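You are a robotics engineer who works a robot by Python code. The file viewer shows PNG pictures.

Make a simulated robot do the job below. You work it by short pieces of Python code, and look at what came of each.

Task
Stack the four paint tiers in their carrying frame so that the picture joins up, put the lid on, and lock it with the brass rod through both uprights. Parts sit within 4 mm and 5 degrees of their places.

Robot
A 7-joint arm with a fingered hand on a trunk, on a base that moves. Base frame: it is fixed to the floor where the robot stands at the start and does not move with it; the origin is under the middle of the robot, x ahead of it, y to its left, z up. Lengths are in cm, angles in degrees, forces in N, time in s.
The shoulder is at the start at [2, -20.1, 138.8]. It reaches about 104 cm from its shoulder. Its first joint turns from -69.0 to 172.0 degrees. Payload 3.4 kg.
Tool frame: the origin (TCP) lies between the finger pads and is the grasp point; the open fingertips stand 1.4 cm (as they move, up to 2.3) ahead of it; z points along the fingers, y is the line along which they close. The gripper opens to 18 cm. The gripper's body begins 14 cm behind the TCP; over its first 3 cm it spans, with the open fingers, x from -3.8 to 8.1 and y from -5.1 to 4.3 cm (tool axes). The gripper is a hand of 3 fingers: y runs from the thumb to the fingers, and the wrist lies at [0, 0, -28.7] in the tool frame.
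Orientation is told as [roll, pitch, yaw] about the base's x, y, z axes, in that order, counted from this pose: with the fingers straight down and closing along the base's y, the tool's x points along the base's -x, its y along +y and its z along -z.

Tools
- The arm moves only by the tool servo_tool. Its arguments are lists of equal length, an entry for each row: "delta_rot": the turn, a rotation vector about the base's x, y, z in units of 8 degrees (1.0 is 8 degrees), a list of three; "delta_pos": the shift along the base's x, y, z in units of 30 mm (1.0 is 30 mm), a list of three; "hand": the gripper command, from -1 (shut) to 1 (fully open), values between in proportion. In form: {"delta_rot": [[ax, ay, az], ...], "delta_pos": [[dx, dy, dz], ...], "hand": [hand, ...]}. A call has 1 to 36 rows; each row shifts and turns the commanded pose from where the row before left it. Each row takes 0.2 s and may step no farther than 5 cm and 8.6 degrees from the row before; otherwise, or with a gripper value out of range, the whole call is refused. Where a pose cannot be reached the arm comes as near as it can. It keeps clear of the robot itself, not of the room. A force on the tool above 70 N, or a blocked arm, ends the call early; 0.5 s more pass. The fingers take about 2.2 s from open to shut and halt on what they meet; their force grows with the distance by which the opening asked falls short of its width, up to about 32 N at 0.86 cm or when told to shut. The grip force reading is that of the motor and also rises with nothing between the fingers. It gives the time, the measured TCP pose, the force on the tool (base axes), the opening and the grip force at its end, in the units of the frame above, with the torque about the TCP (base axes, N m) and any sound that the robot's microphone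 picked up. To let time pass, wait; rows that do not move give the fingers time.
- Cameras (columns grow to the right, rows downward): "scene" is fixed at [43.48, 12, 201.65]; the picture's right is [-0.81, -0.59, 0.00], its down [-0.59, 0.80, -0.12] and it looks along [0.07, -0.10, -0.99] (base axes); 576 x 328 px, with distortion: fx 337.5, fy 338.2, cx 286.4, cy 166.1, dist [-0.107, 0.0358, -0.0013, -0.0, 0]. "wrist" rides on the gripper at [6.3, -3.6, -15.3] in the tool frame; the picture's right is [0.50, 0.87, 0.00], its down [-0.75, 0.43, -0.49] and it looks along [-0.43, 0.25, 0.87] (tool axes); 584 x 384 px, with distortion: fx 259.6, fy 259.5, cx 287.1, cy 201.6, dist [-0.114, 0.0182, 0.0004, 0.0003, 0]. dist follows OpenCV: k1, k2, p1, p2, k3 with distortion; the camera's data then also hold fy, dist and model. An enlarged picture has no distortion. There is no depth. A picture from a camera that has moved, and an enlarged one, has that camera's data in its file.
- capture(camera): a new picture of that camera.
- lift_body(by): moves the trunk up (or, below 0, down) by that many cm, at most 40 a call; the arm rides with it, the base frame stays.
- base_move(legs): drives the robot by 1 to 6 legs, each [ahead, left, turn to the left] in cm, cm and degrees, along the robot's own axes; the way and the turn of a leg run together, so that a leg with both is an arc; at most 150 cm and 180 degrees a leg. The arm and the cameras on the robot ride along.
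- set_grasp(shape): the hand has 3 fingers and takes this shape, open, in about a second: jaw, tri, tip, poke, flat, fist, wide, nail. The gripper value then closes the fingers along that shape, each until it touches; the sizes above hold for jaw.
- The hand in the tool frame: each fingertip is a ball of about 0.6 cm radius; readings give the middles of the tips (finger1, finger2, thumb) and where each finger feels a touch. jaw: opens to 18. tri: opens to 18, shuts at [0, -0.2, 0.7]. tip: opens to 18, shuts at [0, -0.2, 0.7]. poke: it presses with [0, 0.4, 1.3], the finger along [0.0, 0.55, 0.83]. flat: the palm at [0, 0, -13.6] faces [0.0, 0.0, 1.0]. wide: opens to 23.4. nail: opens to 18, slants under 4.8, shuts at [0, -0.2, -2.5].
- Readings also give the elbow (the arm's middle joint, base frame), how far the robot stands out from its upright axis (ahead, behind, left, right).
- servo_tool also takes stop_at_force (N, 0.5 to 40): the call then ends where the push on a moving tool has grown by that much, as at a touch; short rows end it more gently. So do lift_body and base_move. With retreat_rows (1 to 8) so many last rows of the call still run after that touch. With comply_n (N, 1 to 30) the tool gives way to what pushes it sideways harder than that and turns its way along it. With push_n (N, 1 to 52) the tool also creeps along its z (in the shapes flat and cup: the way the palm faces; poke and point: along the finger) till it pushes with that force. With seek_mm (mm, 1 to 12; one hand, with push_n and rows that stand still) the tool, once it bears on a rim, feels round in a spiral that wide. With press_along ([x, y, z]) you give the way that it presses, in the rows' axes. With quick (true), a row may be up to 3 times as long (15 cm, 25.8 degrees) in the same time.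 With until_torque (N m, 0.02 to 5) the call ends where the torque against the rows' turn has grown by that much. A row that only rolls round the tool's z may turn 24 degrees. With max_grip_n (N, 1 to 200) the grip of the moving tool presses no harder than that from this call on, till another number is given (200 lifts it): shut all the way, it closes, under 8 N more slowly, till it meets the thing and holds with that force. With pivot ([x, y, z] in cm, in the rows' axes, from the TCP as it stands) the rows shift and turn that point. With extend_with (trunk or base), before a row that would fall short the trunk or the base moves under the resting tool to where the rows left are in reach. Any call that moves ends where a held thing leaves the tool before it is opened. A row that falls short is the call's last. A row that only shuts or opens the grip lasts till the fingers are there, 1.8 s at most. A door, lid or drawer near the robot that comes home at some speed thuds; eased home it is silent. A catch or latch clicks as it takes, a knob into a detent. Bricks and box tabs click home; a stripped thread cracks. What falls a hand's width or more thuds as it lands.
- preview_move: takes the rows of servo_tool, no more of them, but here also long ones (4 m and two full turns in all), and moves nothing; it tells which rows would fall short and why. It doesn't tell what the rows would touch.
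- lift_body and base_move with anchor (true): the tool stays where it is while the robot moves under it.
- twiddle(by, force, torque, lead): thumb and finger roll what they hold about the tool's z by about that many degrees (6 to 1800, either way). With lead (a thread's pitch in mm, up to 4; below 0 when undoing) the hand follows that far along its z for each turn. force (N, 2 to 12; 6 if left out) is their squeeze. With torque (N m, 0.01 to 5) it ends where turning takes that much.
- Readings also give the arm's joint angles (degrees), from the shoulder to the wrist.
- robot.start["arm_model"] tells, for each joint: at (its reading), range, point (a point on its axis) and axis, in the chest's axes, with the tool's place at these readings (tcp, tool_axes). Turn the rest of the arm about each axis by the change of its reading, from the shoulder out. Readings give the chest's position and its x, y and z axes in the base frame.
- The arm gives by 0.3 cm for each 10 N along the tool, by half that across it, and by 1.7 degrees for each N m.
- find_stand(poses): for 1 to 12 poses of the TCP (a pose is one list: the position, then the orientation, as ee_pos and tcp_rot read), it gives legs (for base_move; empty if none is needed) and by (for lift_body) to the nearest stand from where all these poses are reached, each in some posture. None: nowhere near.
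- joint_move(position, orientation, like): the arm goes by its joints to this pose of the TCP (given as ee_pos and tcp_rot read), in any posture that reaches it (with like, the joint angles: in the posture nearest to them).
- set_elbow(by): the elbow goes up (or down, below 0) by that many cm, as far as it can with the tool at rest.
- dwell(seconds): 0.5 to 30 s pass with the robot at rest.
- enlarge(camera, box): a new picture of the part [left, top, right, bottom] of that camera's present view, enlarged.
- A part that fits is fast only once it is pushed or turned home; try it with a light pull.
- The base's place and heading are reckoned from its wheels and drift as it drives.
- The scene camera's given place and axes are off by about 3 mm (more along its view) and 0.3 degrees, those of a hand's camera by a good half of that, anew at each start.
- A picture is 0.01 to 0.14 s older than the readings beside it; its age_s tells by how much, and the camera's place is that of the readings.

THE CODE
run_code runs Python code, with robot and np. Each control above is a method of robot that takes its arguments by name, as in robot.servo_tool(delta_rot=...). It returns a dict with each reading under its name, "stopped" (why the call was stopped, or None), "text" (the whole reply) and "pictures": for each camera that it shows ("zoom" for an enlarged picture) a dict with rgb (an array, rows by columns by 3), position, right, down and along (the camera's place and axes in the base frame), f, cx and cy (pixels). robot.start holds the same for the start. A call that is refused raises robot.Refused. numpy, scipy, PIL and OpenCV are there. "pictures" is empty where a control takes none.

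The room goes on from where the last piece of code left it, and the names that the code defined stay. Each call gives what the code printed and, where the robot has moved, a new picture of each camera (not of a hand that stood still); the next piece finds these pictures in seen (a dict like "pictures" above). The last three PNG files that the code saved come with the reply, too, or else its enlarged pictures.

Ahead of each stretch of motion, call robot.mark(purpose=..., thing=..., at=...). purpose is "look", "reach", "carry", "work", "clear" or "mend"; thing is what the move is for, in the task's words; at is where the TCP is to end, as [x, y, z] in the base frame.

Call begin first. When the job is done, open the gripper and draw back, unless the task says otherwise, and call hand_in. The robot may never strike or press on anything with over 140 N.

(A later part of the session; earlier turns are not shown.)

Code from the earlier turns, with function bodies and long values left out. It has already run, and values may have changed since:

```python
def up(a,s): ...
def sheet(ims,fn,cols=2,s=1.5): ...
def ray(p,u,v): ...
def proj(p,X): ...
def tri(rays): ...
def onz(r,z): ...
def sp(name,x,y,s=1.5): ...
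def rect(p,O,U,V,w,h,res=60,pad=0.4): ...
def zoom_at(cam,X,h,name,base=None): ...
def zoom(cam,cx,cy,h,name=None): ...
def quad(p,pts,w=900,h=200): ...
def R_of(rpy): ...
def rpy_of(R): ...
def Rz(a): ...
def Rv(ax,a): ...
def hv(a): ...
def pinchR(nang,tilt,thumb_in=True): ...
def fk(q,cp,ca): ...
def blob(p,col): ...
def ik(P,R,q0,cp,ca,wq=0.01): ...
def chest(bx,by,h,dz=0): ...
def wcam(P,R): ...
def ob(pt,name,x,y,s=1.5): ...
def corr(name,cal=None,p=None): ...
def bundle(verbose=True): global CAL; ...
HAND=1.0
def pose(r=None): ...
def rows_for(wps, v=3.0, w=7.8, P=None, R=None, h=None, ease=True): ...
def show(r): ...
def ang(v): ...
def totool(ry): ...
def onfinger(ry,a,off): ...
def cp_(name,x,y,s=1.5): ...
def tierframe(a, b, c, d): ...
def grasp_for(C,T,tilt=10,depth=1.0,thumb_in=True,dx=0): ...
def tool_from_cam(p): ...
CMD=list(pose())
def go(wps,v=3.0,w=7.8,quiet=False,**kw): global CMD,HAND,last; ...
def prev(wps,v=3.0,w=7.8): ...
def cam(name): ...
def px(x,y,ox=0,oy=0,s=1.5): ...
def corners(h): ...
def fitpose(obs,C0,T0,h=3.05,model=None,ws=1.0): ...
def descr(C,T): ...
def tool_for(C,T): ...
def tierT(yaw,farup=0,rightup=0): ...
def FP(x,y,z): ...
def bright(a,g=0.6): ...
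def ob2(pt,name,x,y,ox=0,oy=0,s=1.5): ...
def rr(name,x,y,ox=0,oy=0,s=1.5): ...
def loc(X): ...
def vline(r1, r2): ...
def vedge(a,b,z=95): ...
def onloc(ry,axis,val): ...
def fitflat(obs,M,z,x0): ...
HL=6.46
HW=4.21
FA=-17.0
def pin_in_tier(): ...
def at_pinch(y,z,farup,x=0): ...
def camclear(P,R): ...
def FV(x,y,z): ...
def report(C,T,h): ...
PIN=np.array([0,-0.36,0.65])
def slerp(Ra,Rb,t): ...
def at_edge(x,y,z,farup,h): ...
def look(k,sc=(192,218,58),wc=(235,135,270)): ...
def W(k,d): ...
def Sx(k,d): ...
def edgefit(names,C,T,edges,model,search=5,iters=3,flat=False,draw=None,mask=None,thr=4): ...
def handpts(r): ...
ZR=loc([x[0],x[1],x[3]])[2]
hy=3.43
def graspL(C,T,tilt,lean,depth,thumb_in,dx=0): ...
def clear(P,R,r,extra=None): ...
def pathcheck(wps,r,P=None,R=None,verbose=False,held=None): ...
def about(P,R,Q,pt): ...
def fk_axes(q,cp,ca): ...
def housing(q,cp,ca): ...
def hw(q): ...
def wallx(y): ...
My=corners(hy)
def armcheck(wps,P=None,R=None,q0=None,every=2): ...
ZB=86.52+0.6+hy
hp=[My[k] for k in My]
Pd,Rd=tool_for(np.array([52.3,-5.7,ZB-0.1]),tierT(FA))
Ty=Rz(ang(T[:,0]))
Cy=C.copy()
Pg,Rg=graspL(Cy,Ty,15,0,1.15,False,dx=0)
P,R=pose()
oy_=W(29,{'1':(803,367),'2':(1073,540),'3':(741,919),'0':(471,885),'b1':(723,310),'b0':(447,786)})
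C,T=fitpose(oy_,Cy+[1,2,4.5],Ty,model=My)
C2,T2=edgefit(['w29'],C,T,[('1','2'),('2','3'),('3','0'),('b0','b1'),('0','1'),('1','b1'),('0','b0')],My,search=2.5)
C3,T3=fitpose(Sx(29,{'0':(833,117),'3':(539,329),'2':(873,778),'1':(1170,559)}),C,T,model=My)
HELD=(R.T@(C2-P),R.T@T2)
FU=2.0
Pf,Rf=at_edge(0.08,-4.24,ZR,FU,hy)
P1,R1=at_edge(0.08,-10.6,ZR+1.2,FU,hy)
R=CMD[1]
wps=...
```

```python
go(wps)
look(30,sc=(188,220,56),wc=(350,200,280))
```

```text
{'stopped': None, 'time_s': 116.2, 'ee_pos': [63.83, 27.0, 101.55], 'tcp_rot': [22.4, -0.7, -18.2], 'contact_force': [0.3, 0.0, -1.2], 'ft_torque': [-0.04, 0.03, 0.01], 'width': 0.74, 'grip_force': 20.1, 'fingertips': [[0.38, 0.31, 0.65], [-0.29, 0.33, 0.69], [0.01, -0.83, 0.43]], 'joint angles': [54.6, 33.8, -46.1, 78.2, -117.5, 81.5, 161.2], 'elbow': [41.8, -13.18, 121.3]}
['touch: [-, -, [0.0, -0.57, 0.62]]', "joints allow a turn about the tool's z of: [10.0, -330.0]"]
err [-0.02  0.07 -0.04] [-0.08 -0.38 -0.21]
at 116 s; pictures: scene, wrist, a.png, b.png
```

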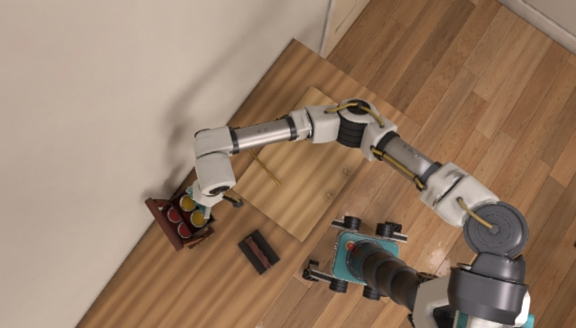

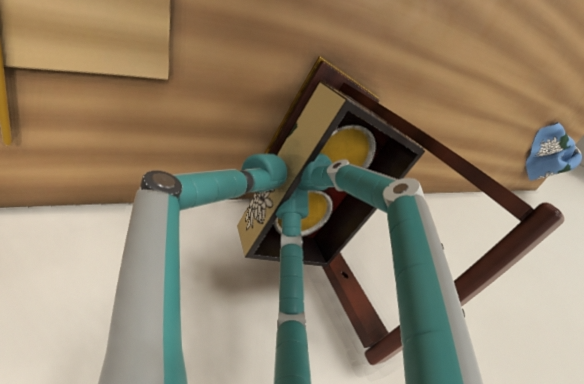

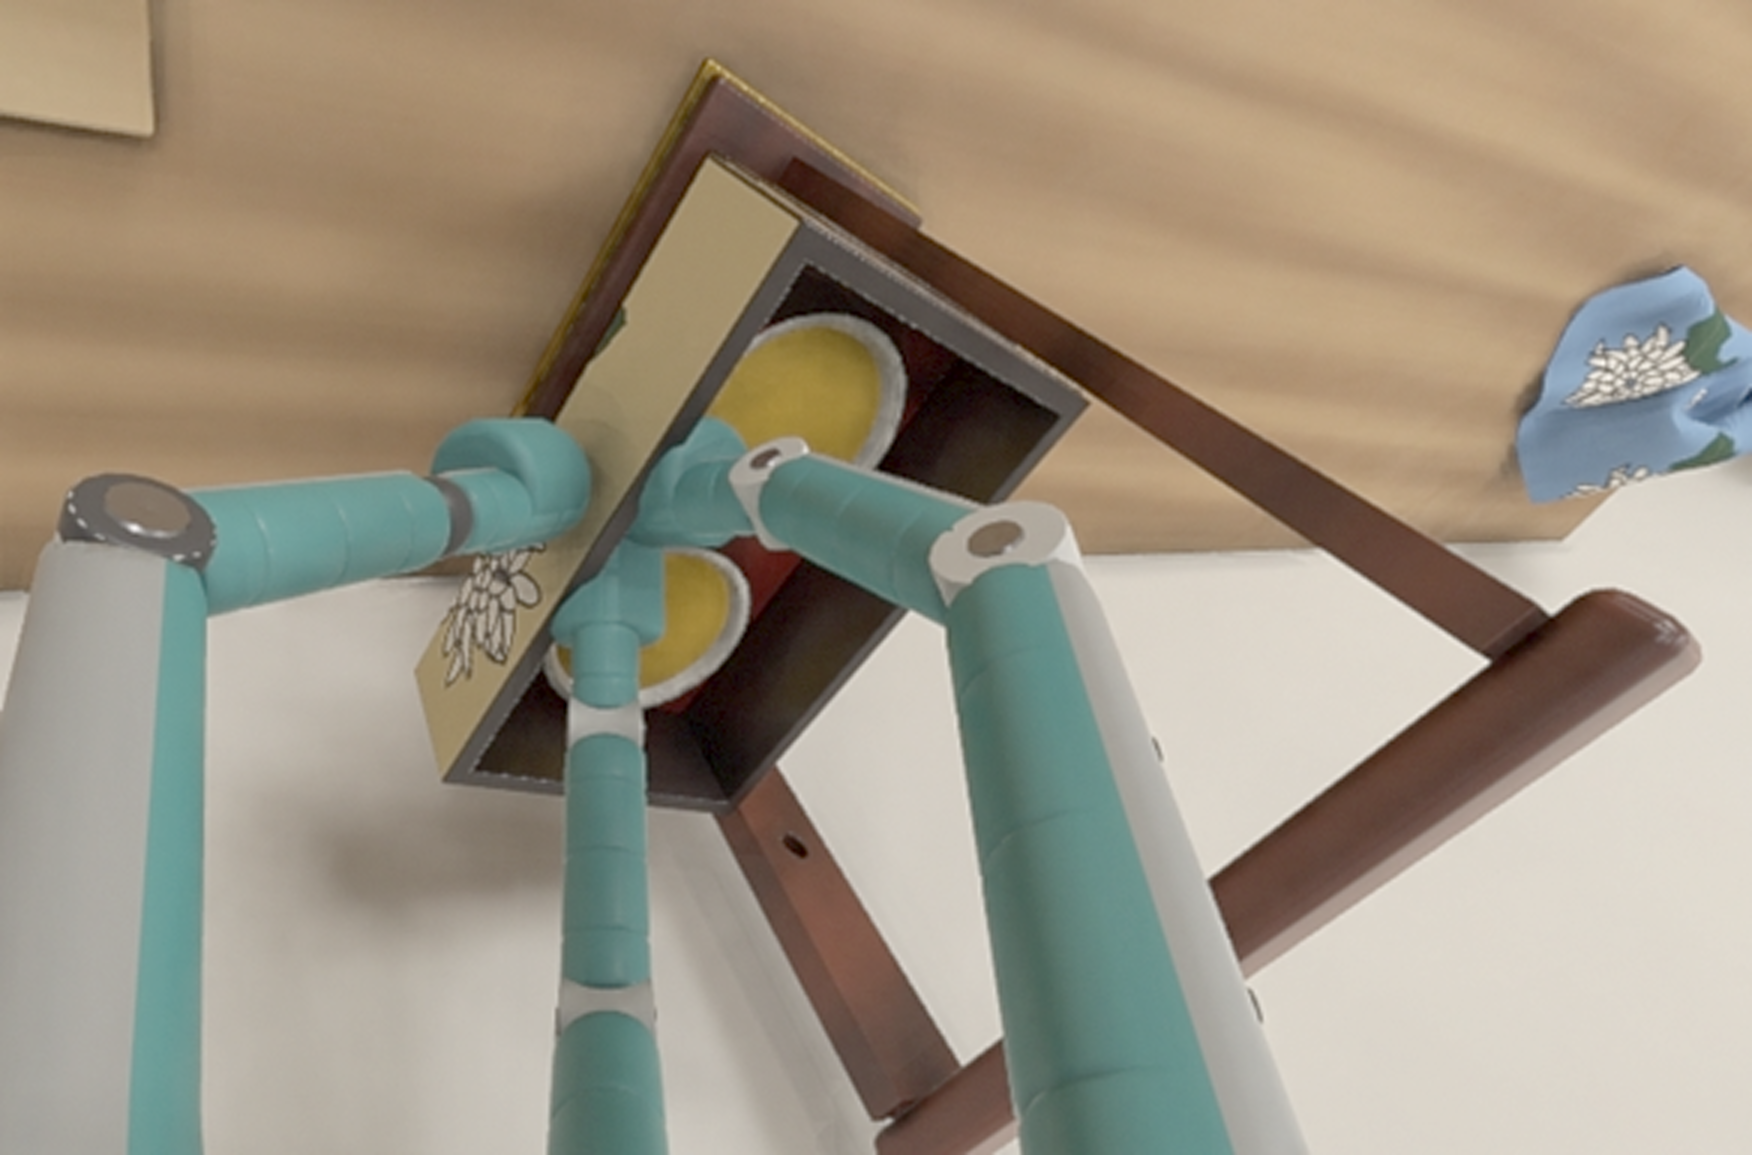

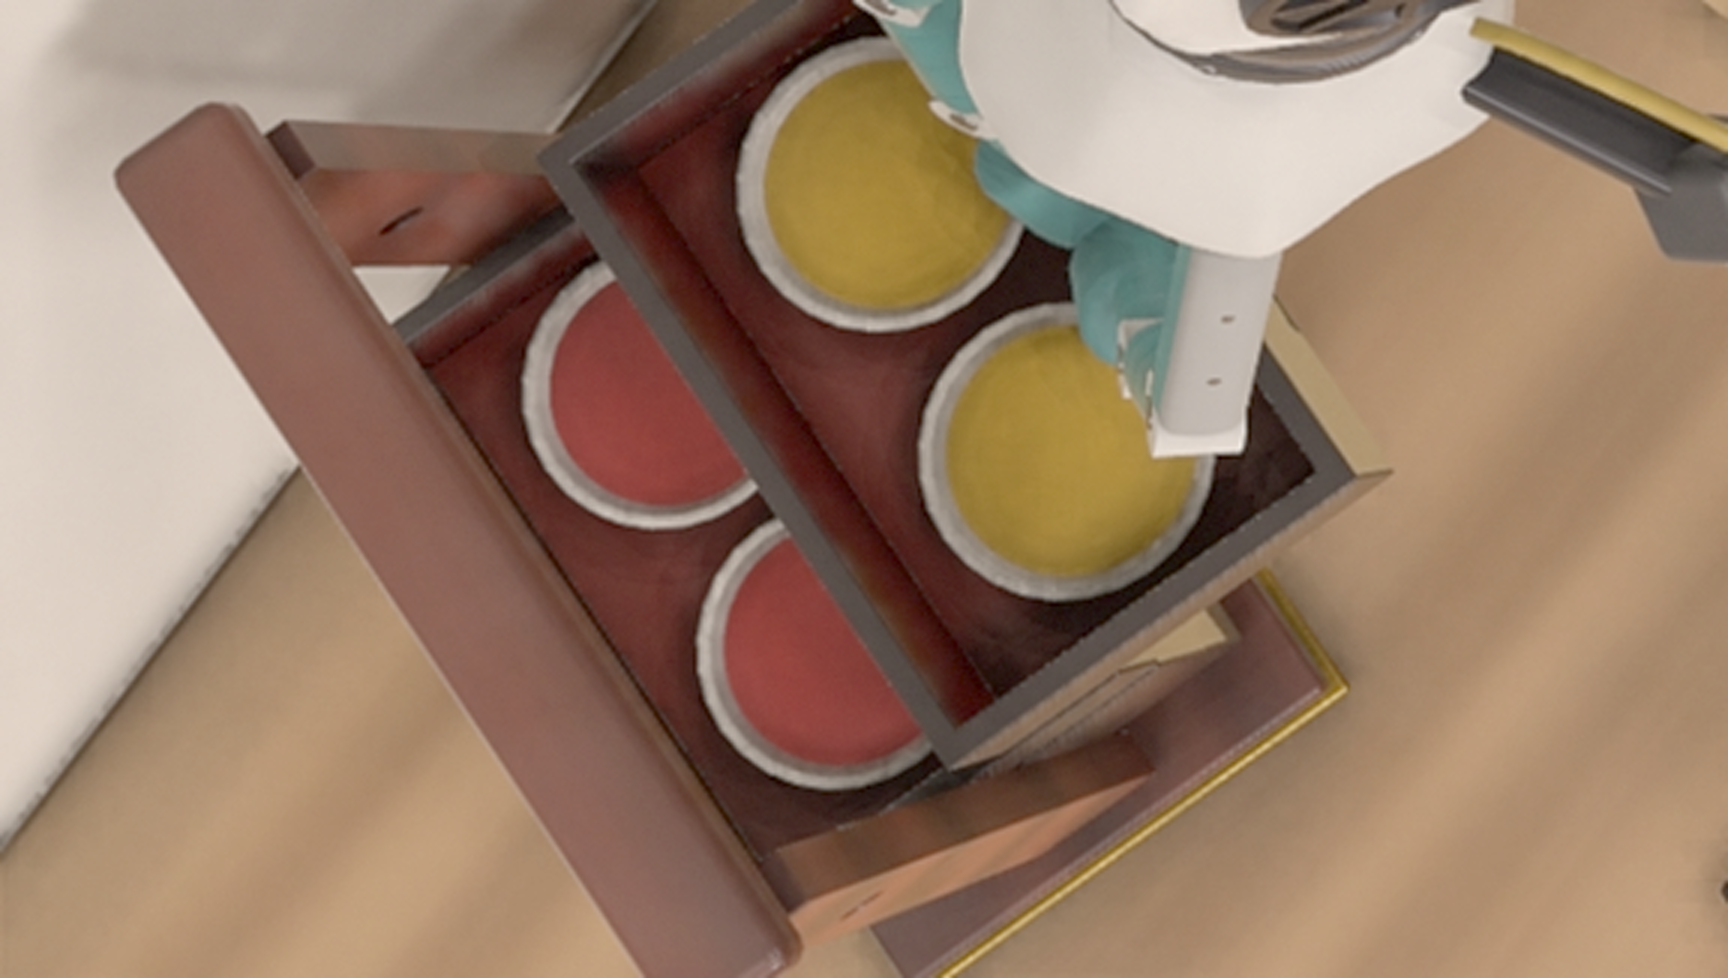

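```python
P,R=pose();C,T=P+R@HELD[0],R@HELD[1];report(C,T,hy)
C,T=edgefit(['w30'],C,T,[('1','2'),('2','3'),('3','0'),('b0','b1'),('0','1'),('1','b1'),('0','b0')],My,search=2);report(C,T,hy)
print('cam',loc(cam('w30')['position']))
for xy in[(1488,659),(1200,472),(1090,402)]: print('near upright inner edge',onloc(rr('w30',*xy,s=3),1,-1.42))
for xy in[(1549,614),(1200,400),(920,230),(793,157)]: print('near upright outer edge',onloc(rr('w30',*xy,s=3),1,-1.42))
for xy in[(742,812),(893,1100)]: print('far upright inner edge',onloc(rr('w30',*xy,s=3),1,-1.42))
print('far hole',onloc(rr('w30',795,846,s=3),0,6.75))
z3=loc(C+T@[HL,HW,0])[2];z2=loc(C+T@[-HL,HW,0])[2];z1=loc(C+T@[-HL,-HW,0])[2]
print('scene yellow',onloc(rr('s30',536,158,s=3),2,z3),onloc(rr('s30',947,769,s=3),2,z2),onloc(rr('s30',1356,476,s=3),2,z1),onloc(rr('s30',1394,471,s=3),2,z1-hy))
print('scene red',onloc(rr('s26f',722,90,s=3),2,ZR),onloc(rr('s26f',1117,673,s=3),2,ZR))
print('scene uprights',[onloc(rr('s30',*xy,s=3),1,-1.6)[[0,2]] for xy in[(317,168),(560,177),(776,850),(1000,772)]])
```

```text
C [ 65.05  30.7  102.15] yaw -17.2  far-up 2.0  right-up 0.4 | frame [ 0.05 -6.45 14.7 ]
  bottom corners [[-6.4, -10.51, 11.08], [6.52, -10.56, 11.16], [6.55, -2.14, 11.46], [-6.37, -2.1, 11.38]]
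edgefit n 192 median 0.01 inliers 0.95
C [ 65.07  30.74 102.18] yaw -17.2  far-up 0.8  right-up 0.5 | frame [ 0.06 -6.41 14.73]
  bottom corners [[-6.39, -10.54, 11.18], [6.53, -10.59, 11.3], [6.56, -2.17, 11.42], [-6.36, -2.12, 11.31]]
cam [ -6.51 -19.49  26.67]
near upright inner edge [-6.38 -1.42 22.2 ]
near upright inner edge [-6.3  -1.42 17.03]
near upright inner edge [-6.23 -1.42 14.21]
near upright outer edge [-7.28 -1.42 22.22]
near upright outer edge [-7.32 -1.42 16.02]
near upright outer edge [-7.34 -1.42  6.85]
near upright outer edge [-7.25 -1.42  0.06]
far upright inner edge [ 6.78 -1.42 14.5 ]
far upright inner edge [ 6.93 -1.42 21.97]
far hole [ 6.75 -0.08 15.55]
scene yellow [ 6.32 -2.33 14.85] [-6.49 -2.27 14.74] [ -6.49 -10.73  14.61] [ -6.5  -10.67  11.18]
scene red [ 6.44 -4.4   9.96] [-6.44 -4.36  9.96]
scene uprights [array([ 6.5 , 22.73]), array([ 6.49, 11.65]), array([-6.68, 22.69]), array([-6.63,  9.68])]
at 116 s; pictures: none, as the robot has not moved
```

```python
HELD=(R.T@(C-P),R.T@T)
P0=P.copy();xt=loc(P0)[0]+0.17
go([dict(P=CMD[0]+FV(0.12,0.2,0),R=Rv(FV(0,-1,0),-0.3)@Rv(FV(1,0,0),1)@CMD[1],n=2)],quiet=True)
ex=xt-loc(pose()[0])[0];print('ex',ex,loc(pose()[0])-loc(P0))
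if abs(ex)<0.13:
    Pb=CMD[0]+FV(ex*.8,loc(P0)[1]+6.33-loc(CMD[0])[1],-0.2)
    go([dict(P=CMD[0]+FV(ex*.8,.9,0),n=3),dict(P=Pb,n=9)],stop_at_force=3)
    P,R=pose();print(loc(P)-loc(P0));report(P+R@HELD[0],R@HELD[1],hy);print(clear(P,R,1.1))
look(31,sc=(188,220,56),wc=(350,200,280))
```

```text
err [ 0.07  0.04 -0.08] [ 0.11 -0.14 -0.2 ]
ex -0.04355463198366555 [ 0.21  0.19 -0.04]
{'stopped': None, 'time_s': 120.2, 'ee_pos': [65.7, 33.05, 101.27], 'tcp_rot': [23.4, -0.1, -18.2], 'contact_force': [0.4, -0.2, -1.7], 'ft_torque': [-0.07, 0.02, -0.05], 'width': 0.74, 'grip_force': 19.7, 'fingertips': [[0.38, 0.31, 0.65], [-0.29, 0.33, 0.69], [0.01, -0.83, 0.43]], 'joint angles': [58.6, 25.5, -47.2, 67.2, -119.4, 79.4, 159.1], 'elbow': [42.55, -7.23, 121.95]}
['touch: [-, -, [0.06, -0.57, 0.59]]', "joints allow a turn about the tool's z of: [30.0, -330.0]"]
err [-0.1   0.03 -0.12] [ 0.02 -0.11 -0.2 ]
[ 0.02  6.33 -0.28]
C [ 66.95  36.77 101.97] yaw -17.2  far-up 1.9  right-up -0.1 | frame [ 0.08 -0.08 14.52]
  bottom corners [[-6.39, -4.16, 10.96], [6.53, -4.2, 10.95], [6.55, 4.21, 11.22], [-6.37, 4.26, 11.24]]
{'bar': 2.46, 'upN': 2.52, 'upF': 2.86, 'wall': 6.91}
at 120 s; pictures: scene, wrist, a.png, b.png
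```

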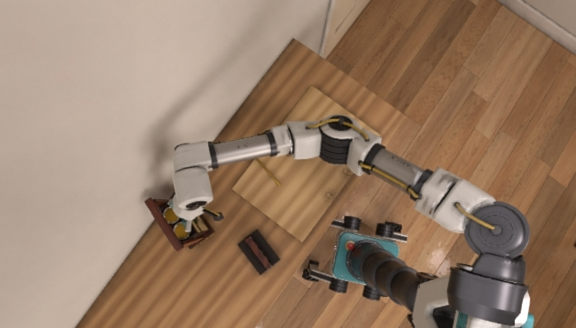

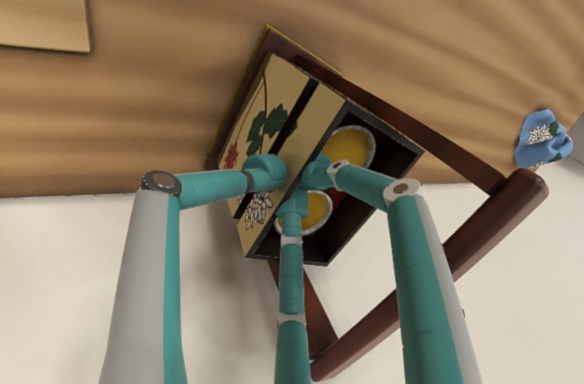

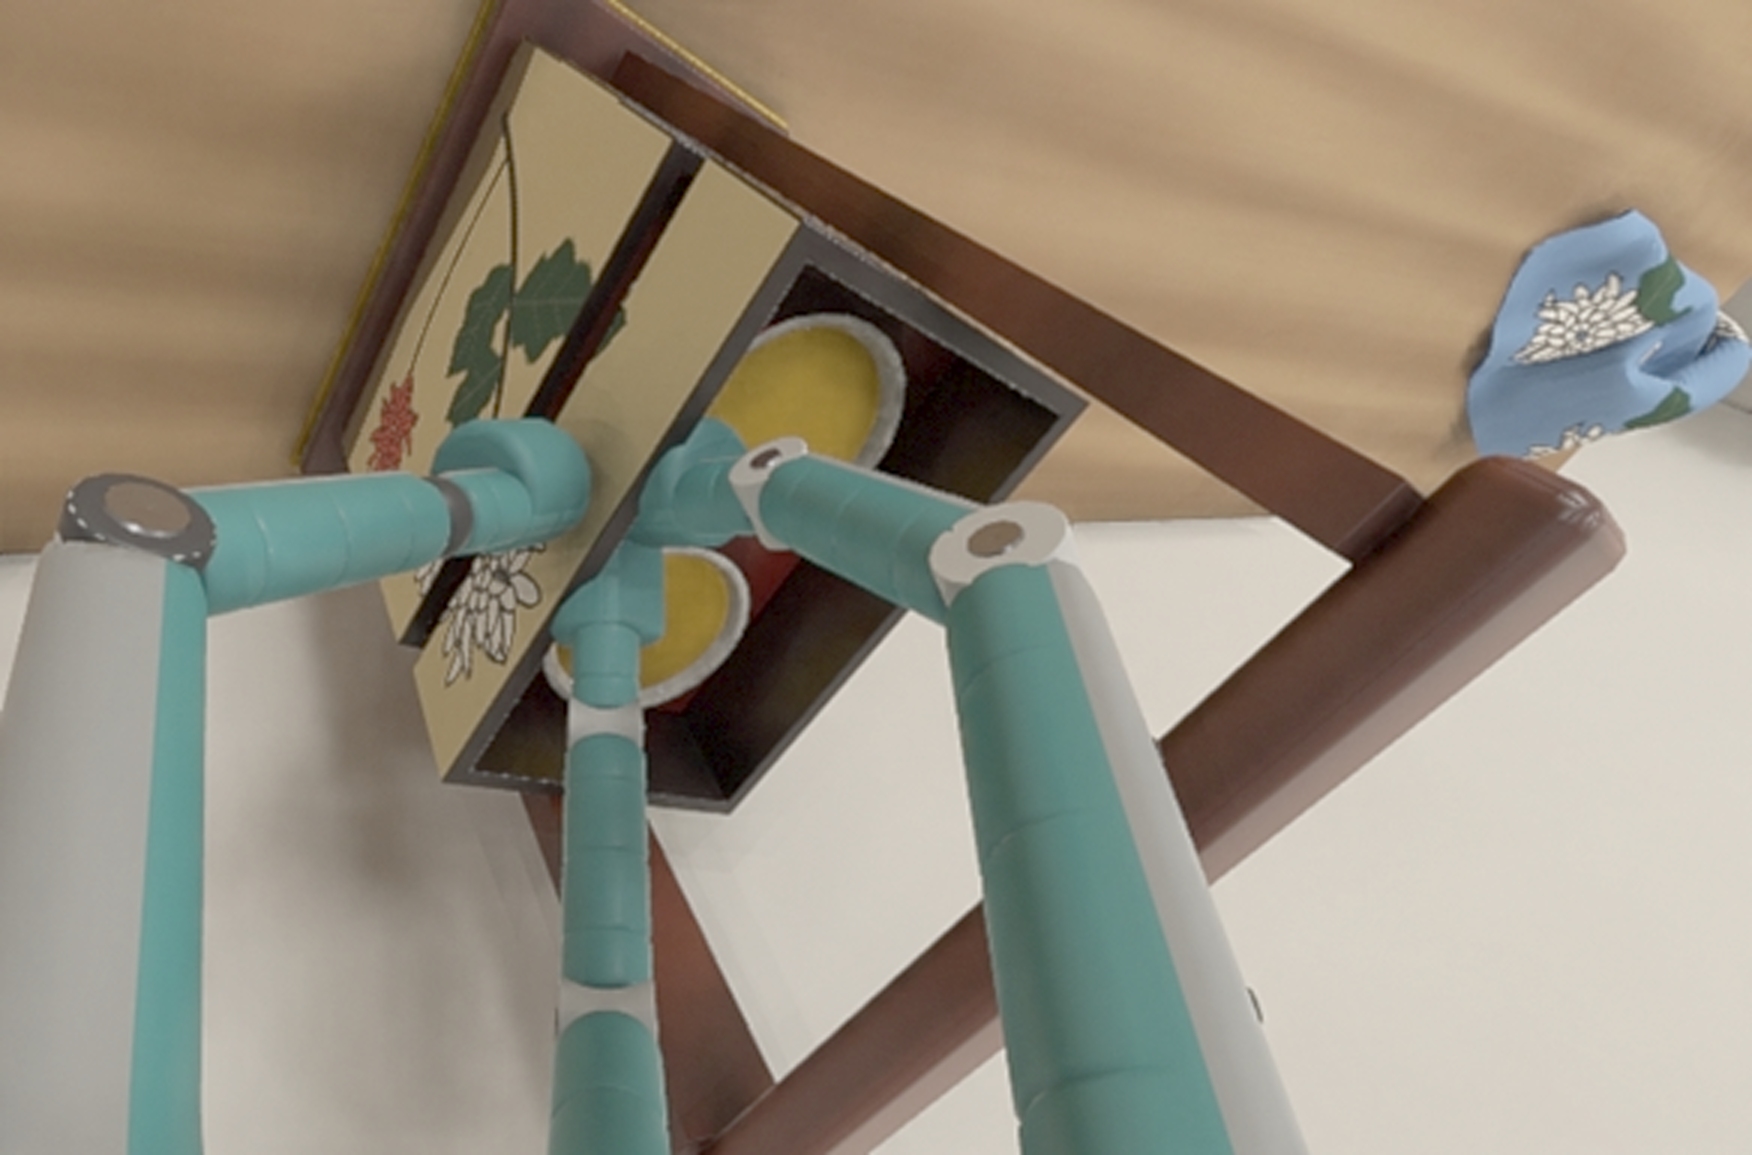

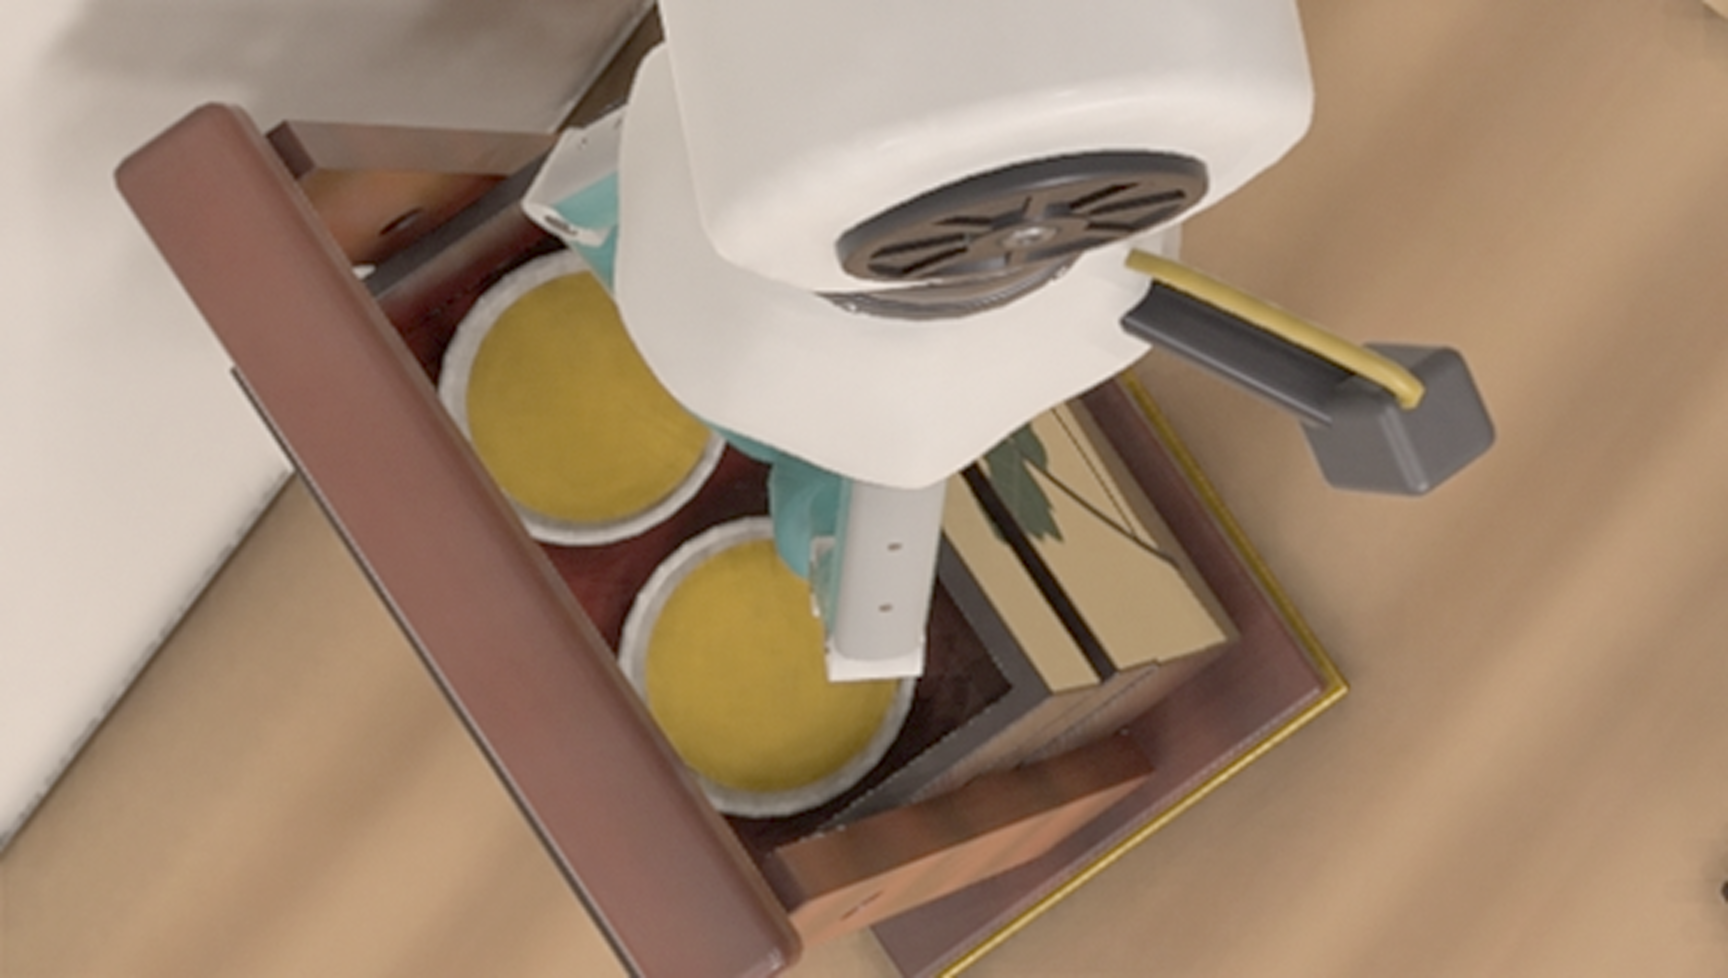

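```python
g=onloc(rr('s31',1099,685,s=3),2,10.96); b=onloc(rr('s26f',1117,673,s=3),2,ZR); d=b-g
print(g,b,d)
print(CMD[0], rpy_of(CMD[1]), HAND)
look(32)
```

```text
[-6.51 -4.23 10.96] [-6.44 -4.36  9.96] [ 0.07 -0.13 -1.  ]
[ 65.8   33.02 101.39] [ 23.35  -0.   -18.  ] -1.0
at 120 s; pictures: a.png, b.png
```

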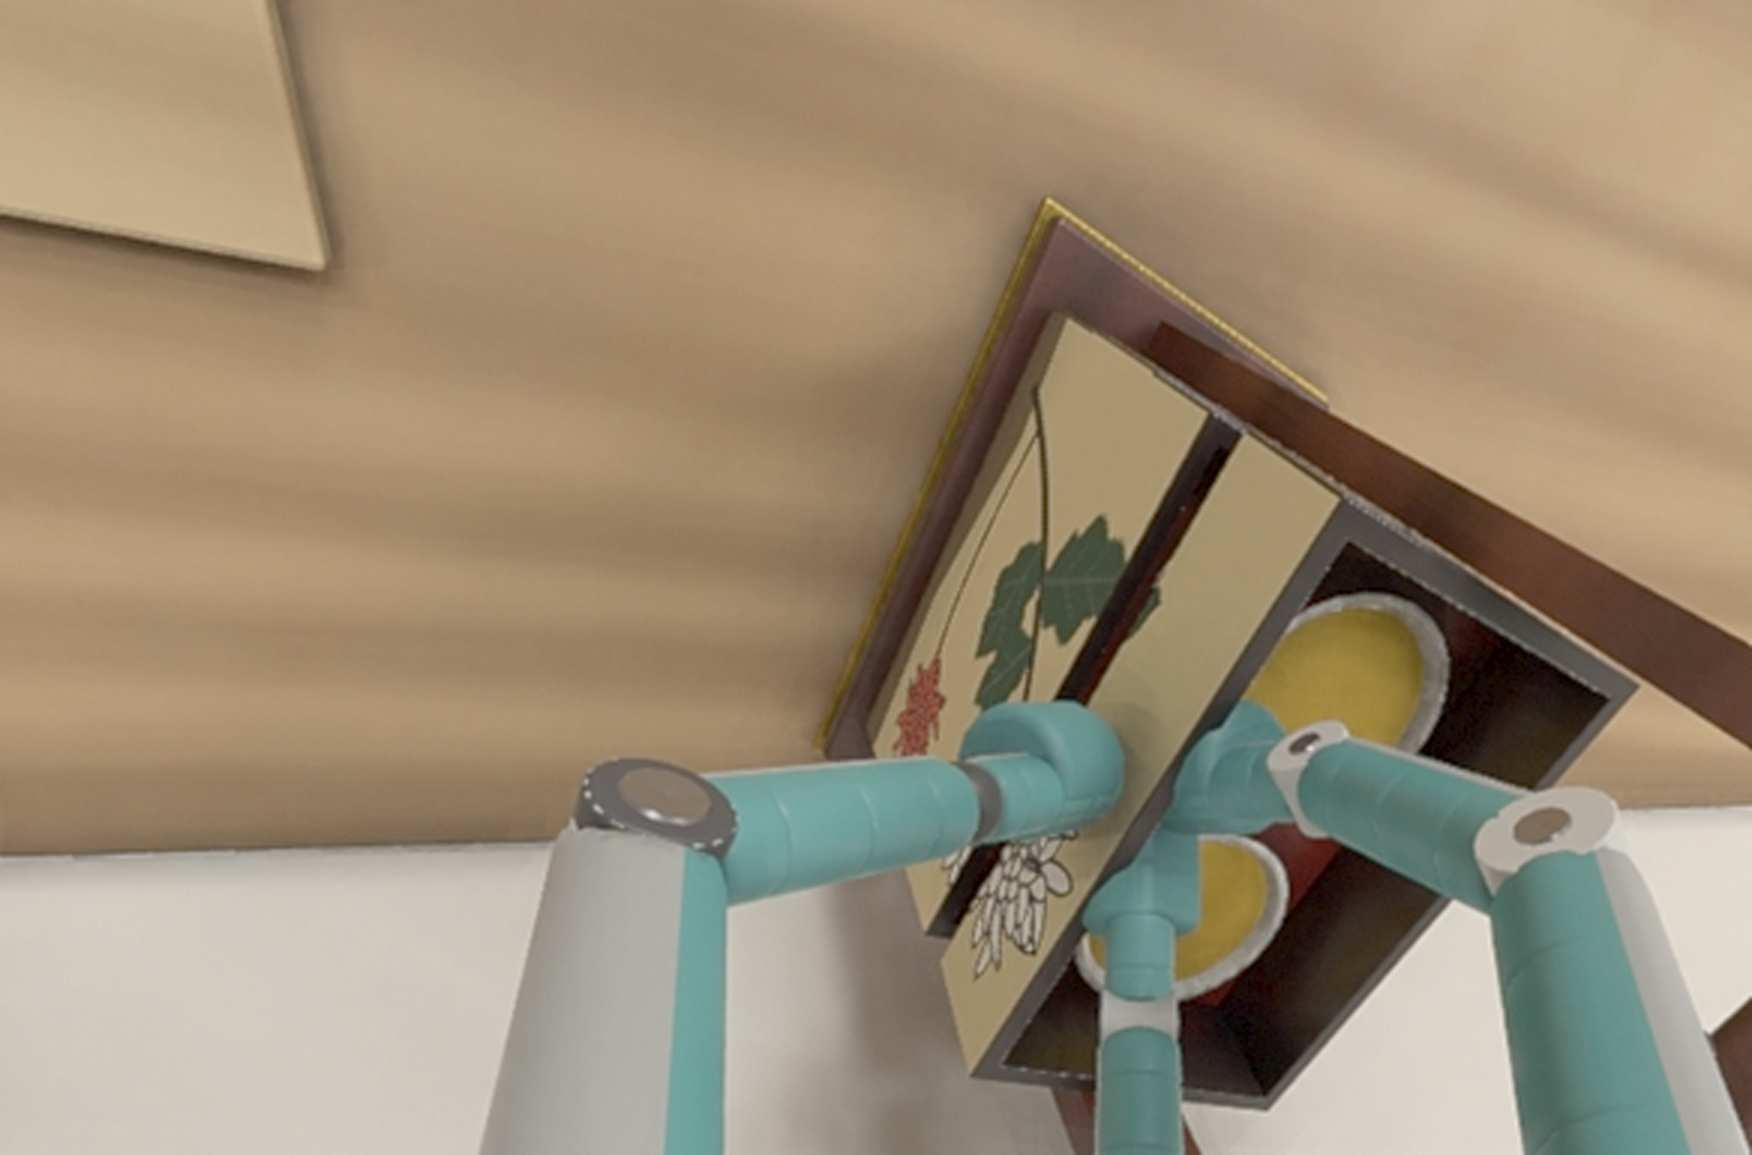

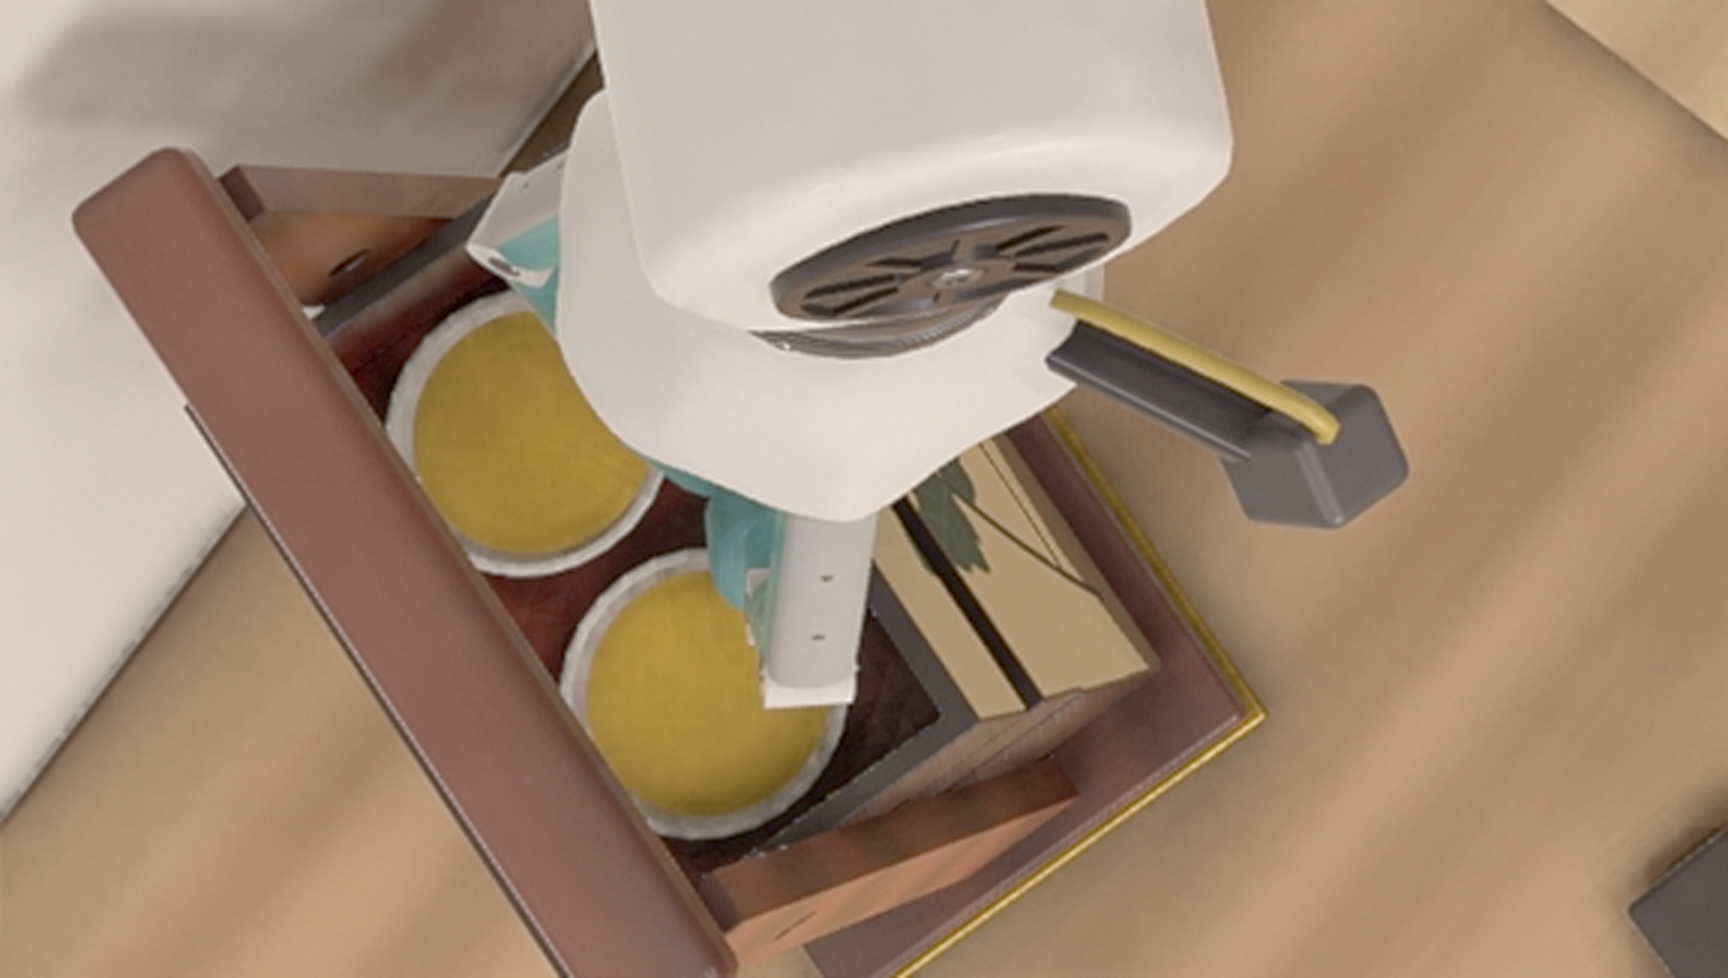

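```python
d=np.array([0.05,-0.08])
P0=CMD[0].copy()
robot.mark(purpose='carry',thing='yellow paint tier',at=[float(x) for x in P0+FV(d[0],d[1],-1.05)])
go([dict(P=P0+FV(d[0],d[1],-0.15),n=1),dict(P=P0+FV(d[0],d[1],-1.1),n=4)],stop_at_force=2.5)
look(33,sc=(188,220,56),wc=(350,200,280))
```

```text
{'stopped': None, 'time_s': 121.8, 'ee_pos': [65.77, 32.95, 100.36], 'tcp_rot': [23.5, -0.1, -18.2], 'contact_force': [0.0, -0.6, 0.5], 'ft_torque': [-0.09, -0.03, -0.03], 'width': 0.78, 'grip_force': 19.9, 'fingertips': [[0.38, 0.31, 0.65], [-0.29, 0.33, 0.69], [0.01, -0.83, 0.43]], 'joint angles': [57.8, 25.5, -47.3, 66.7, -119.6, 78.4, 158.6], 'elbow': [42.06, -7.23, 121.63]}
['touch: [-, -, [0.0, -0.53, 0.57]]', "joints allow a turn about the tool's z of: [30.0, -330.0]"]
err [-0.06  0.02  0.07] [ 0.11 -0.14 -0.2 ]
at 122 s; pictures: scene, wrist, a.png, b.png
```

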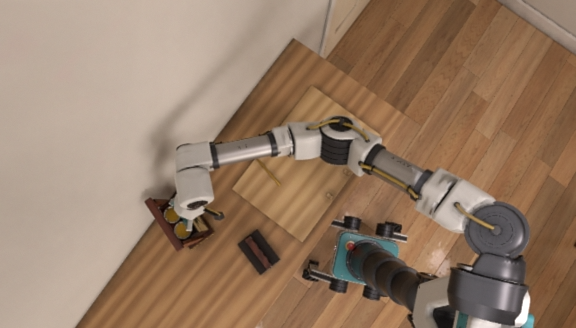

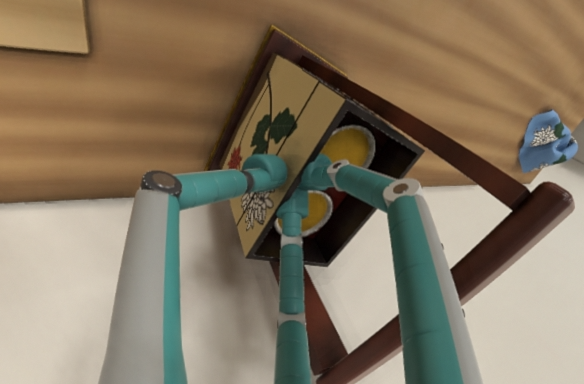

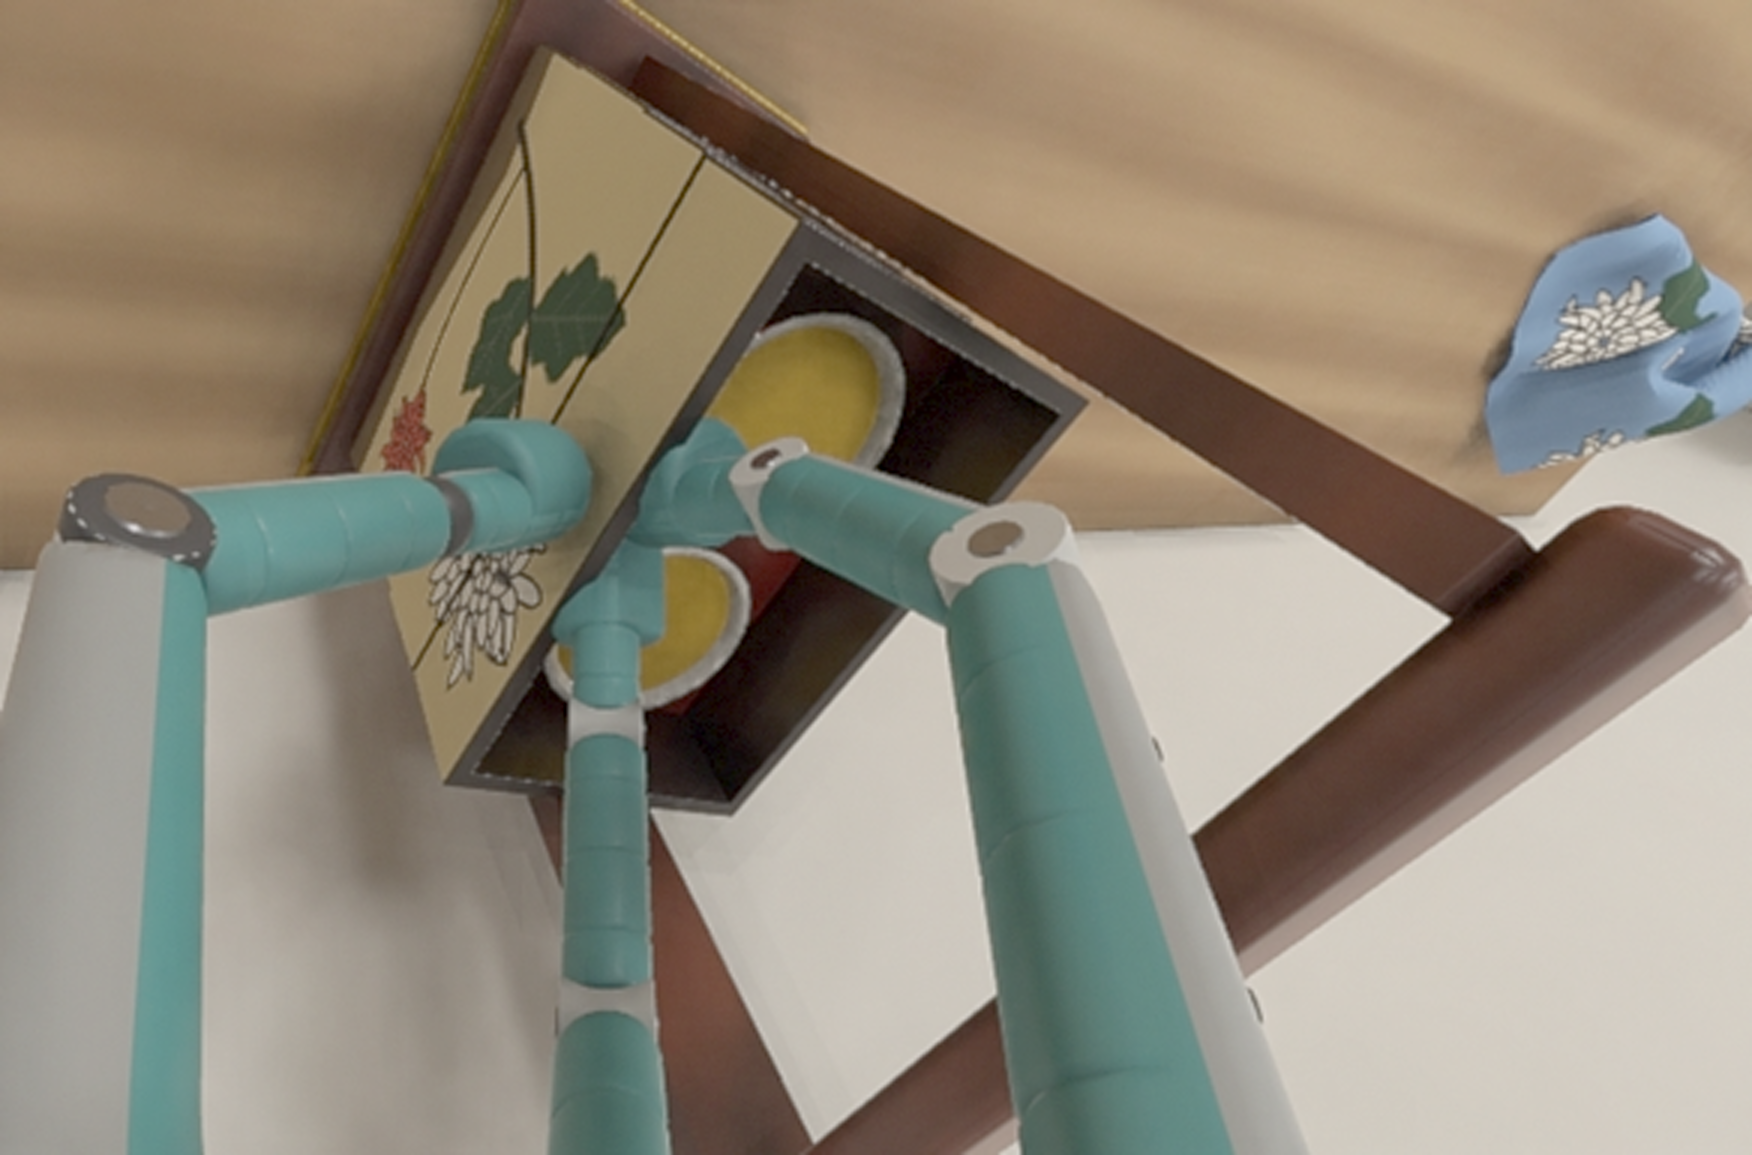

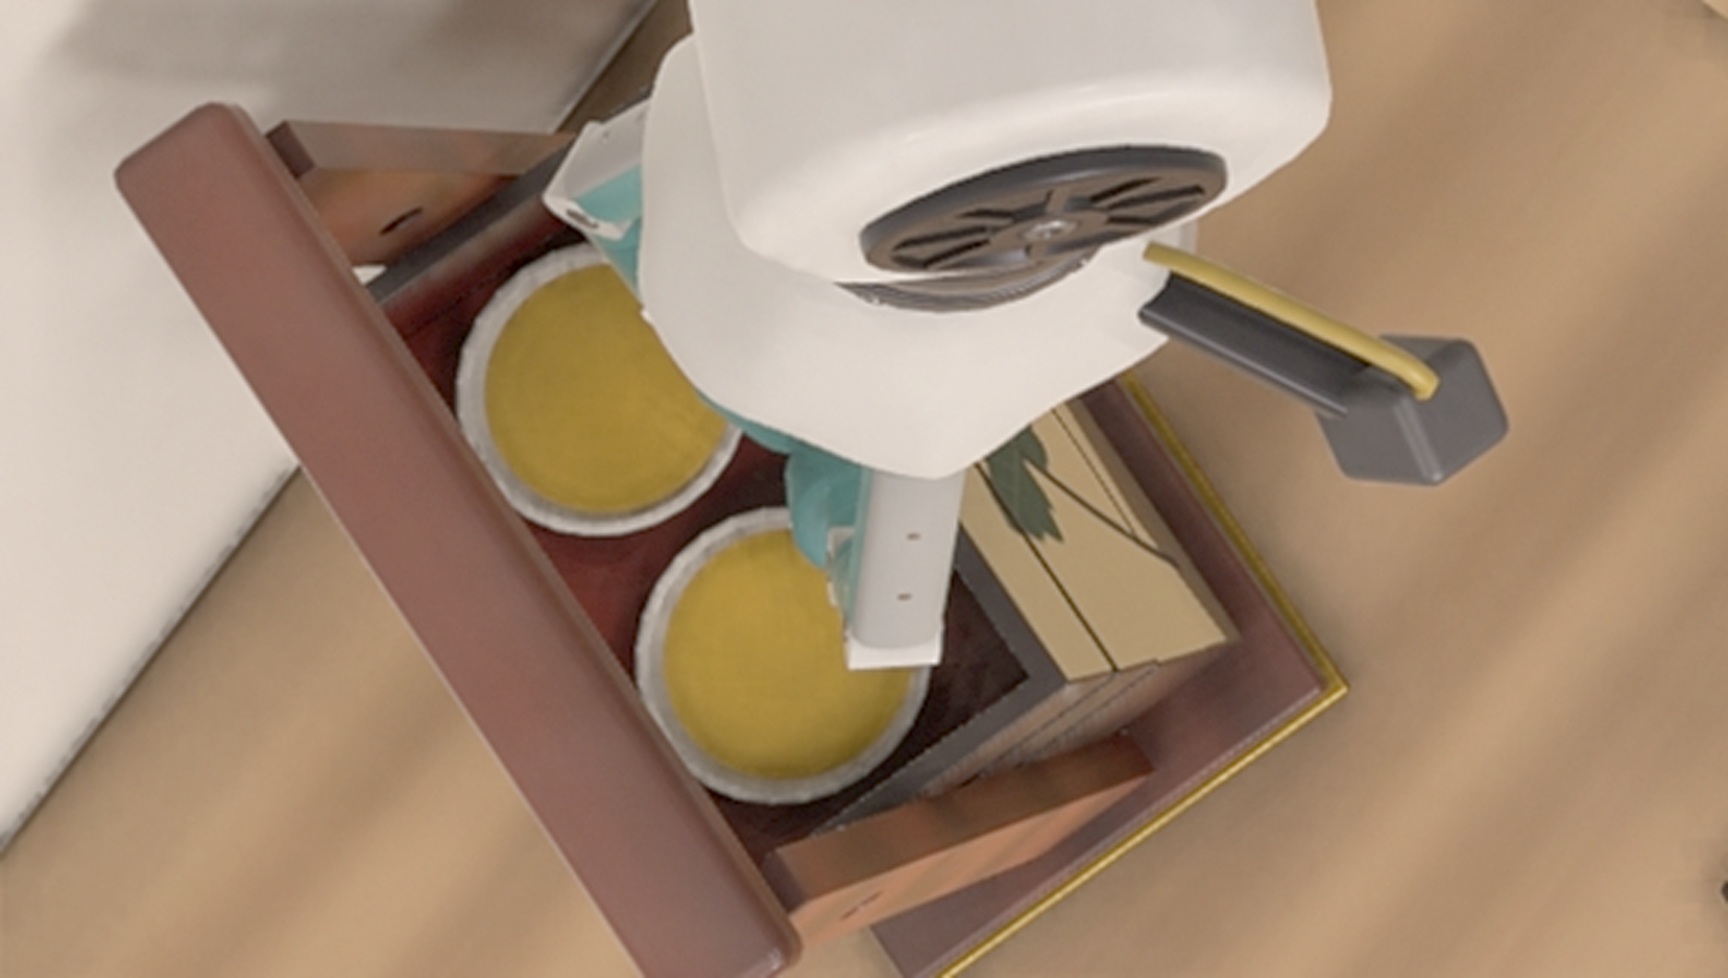

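```python
go([dict(P=CMD[0]+FV(0,0,-0.17),n=1)],stop_at_force=2.5)
go([dict(n=2)],max_grip_n=6)
robot.mark(purpose='clear',thing='yellow paint tier',at=[float(x) for x in CMD[0]])
go([dict(h=-0.74,n=1),dict(n=1)],max_grip_n=200)
look(34,sc=(188,220,56),wc=(350,200,280))
```

```text
{'stopped': None, 'time_s': 122.2, 'ee_pos': [65.76, 32.94, 100.33], 'tcp_rot': [23.5, -0.1, -18.2], 'contact_force': [1.4, -0.8, 2.3], 'ft_torque': [-0.07, 0.0, -0.01], 'width': 0.76, 'grip_force': 20.3, 'fingertips': [[0.38, 0.31, 0.65], [-0.29, 0.33, 0.69], [0.01, -0.83, 0.43]], 'joint angles': [57.8, 25.5, -47.3, 66.7, -119.6, 78.3, 158.5], 'elbow': [42.06, -7.23, 121.63]}
['touch: [-, -, [0.09, -0.61, 0.66]]', "joints allow a turn about the tool's z of: [30.0, -330.0]"]
err [-0.07  0.01  0.21] [ 0.11 -0.14 -0.2 ]
{'stopped': None, 'time_s': 123.3, 'ee_pos': [65.75, 32.96, 100.37], 'tcp_rot': [23.6, -0.1, -18.2], 'contact_force': [1.8, -1.9, 3.7], 'ft_torque': [-0.07, -0.01, 0.0], 'width': 0.72, 'grip_force': 6.7, 'fingertips': [[0.52, 0.47, 0.67], [-0.33, 0.39, 0.74], [0.11, -0.97, 0.56]], 'joint angles': [57.8, 25.5, -47.3, 66.7, -119.7, 78.3, 158.5], 'elbow': [42.06, -7.23, 121.63]}
['mean force: [0.84, -1.44, 3.98]', 'touch: [-, -, [0.0, -0.59, 0.7]]', "joints allow a turn about the tool's z of: [30.0, -330.0]"]
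err [-0.08  0.03  0.25] [ 0.21 -0.17 -0.2 ]
{'stopped': None, 'time_s': 125.2, 'ee_pos': [65.77, 32.97, 100.46], 'tcp_rot': [23.6, -0.1, -18.2], 'contact_force': [0.0, -0.4, -1.0], 'ft_torque': [-0.04, 0.02, -0.02], 'width': 2.33, 'grip_force': 0.1, 'fingertips': [[1.59, 0.93, 0.59], [-1.56, 1.01, 0.72], [0.02, -1.79, 0.77]], 'joint angles': [57.8, 25.6, -47.3, 66.8, -119.5, 78.4, 158.5], 'elbow': [42.43, -7.32, 121.57]}
['mean force: [-0.11, 0.03, 0.01]', "joints allow a turn about the tool's z of: [30.0, -330.0]"]
err [-0.06  0.04  0.34] [ 0.21 -0.17 -0.2 ]
at 125 s; pictures: scene, wrist, a.png, b.png
```

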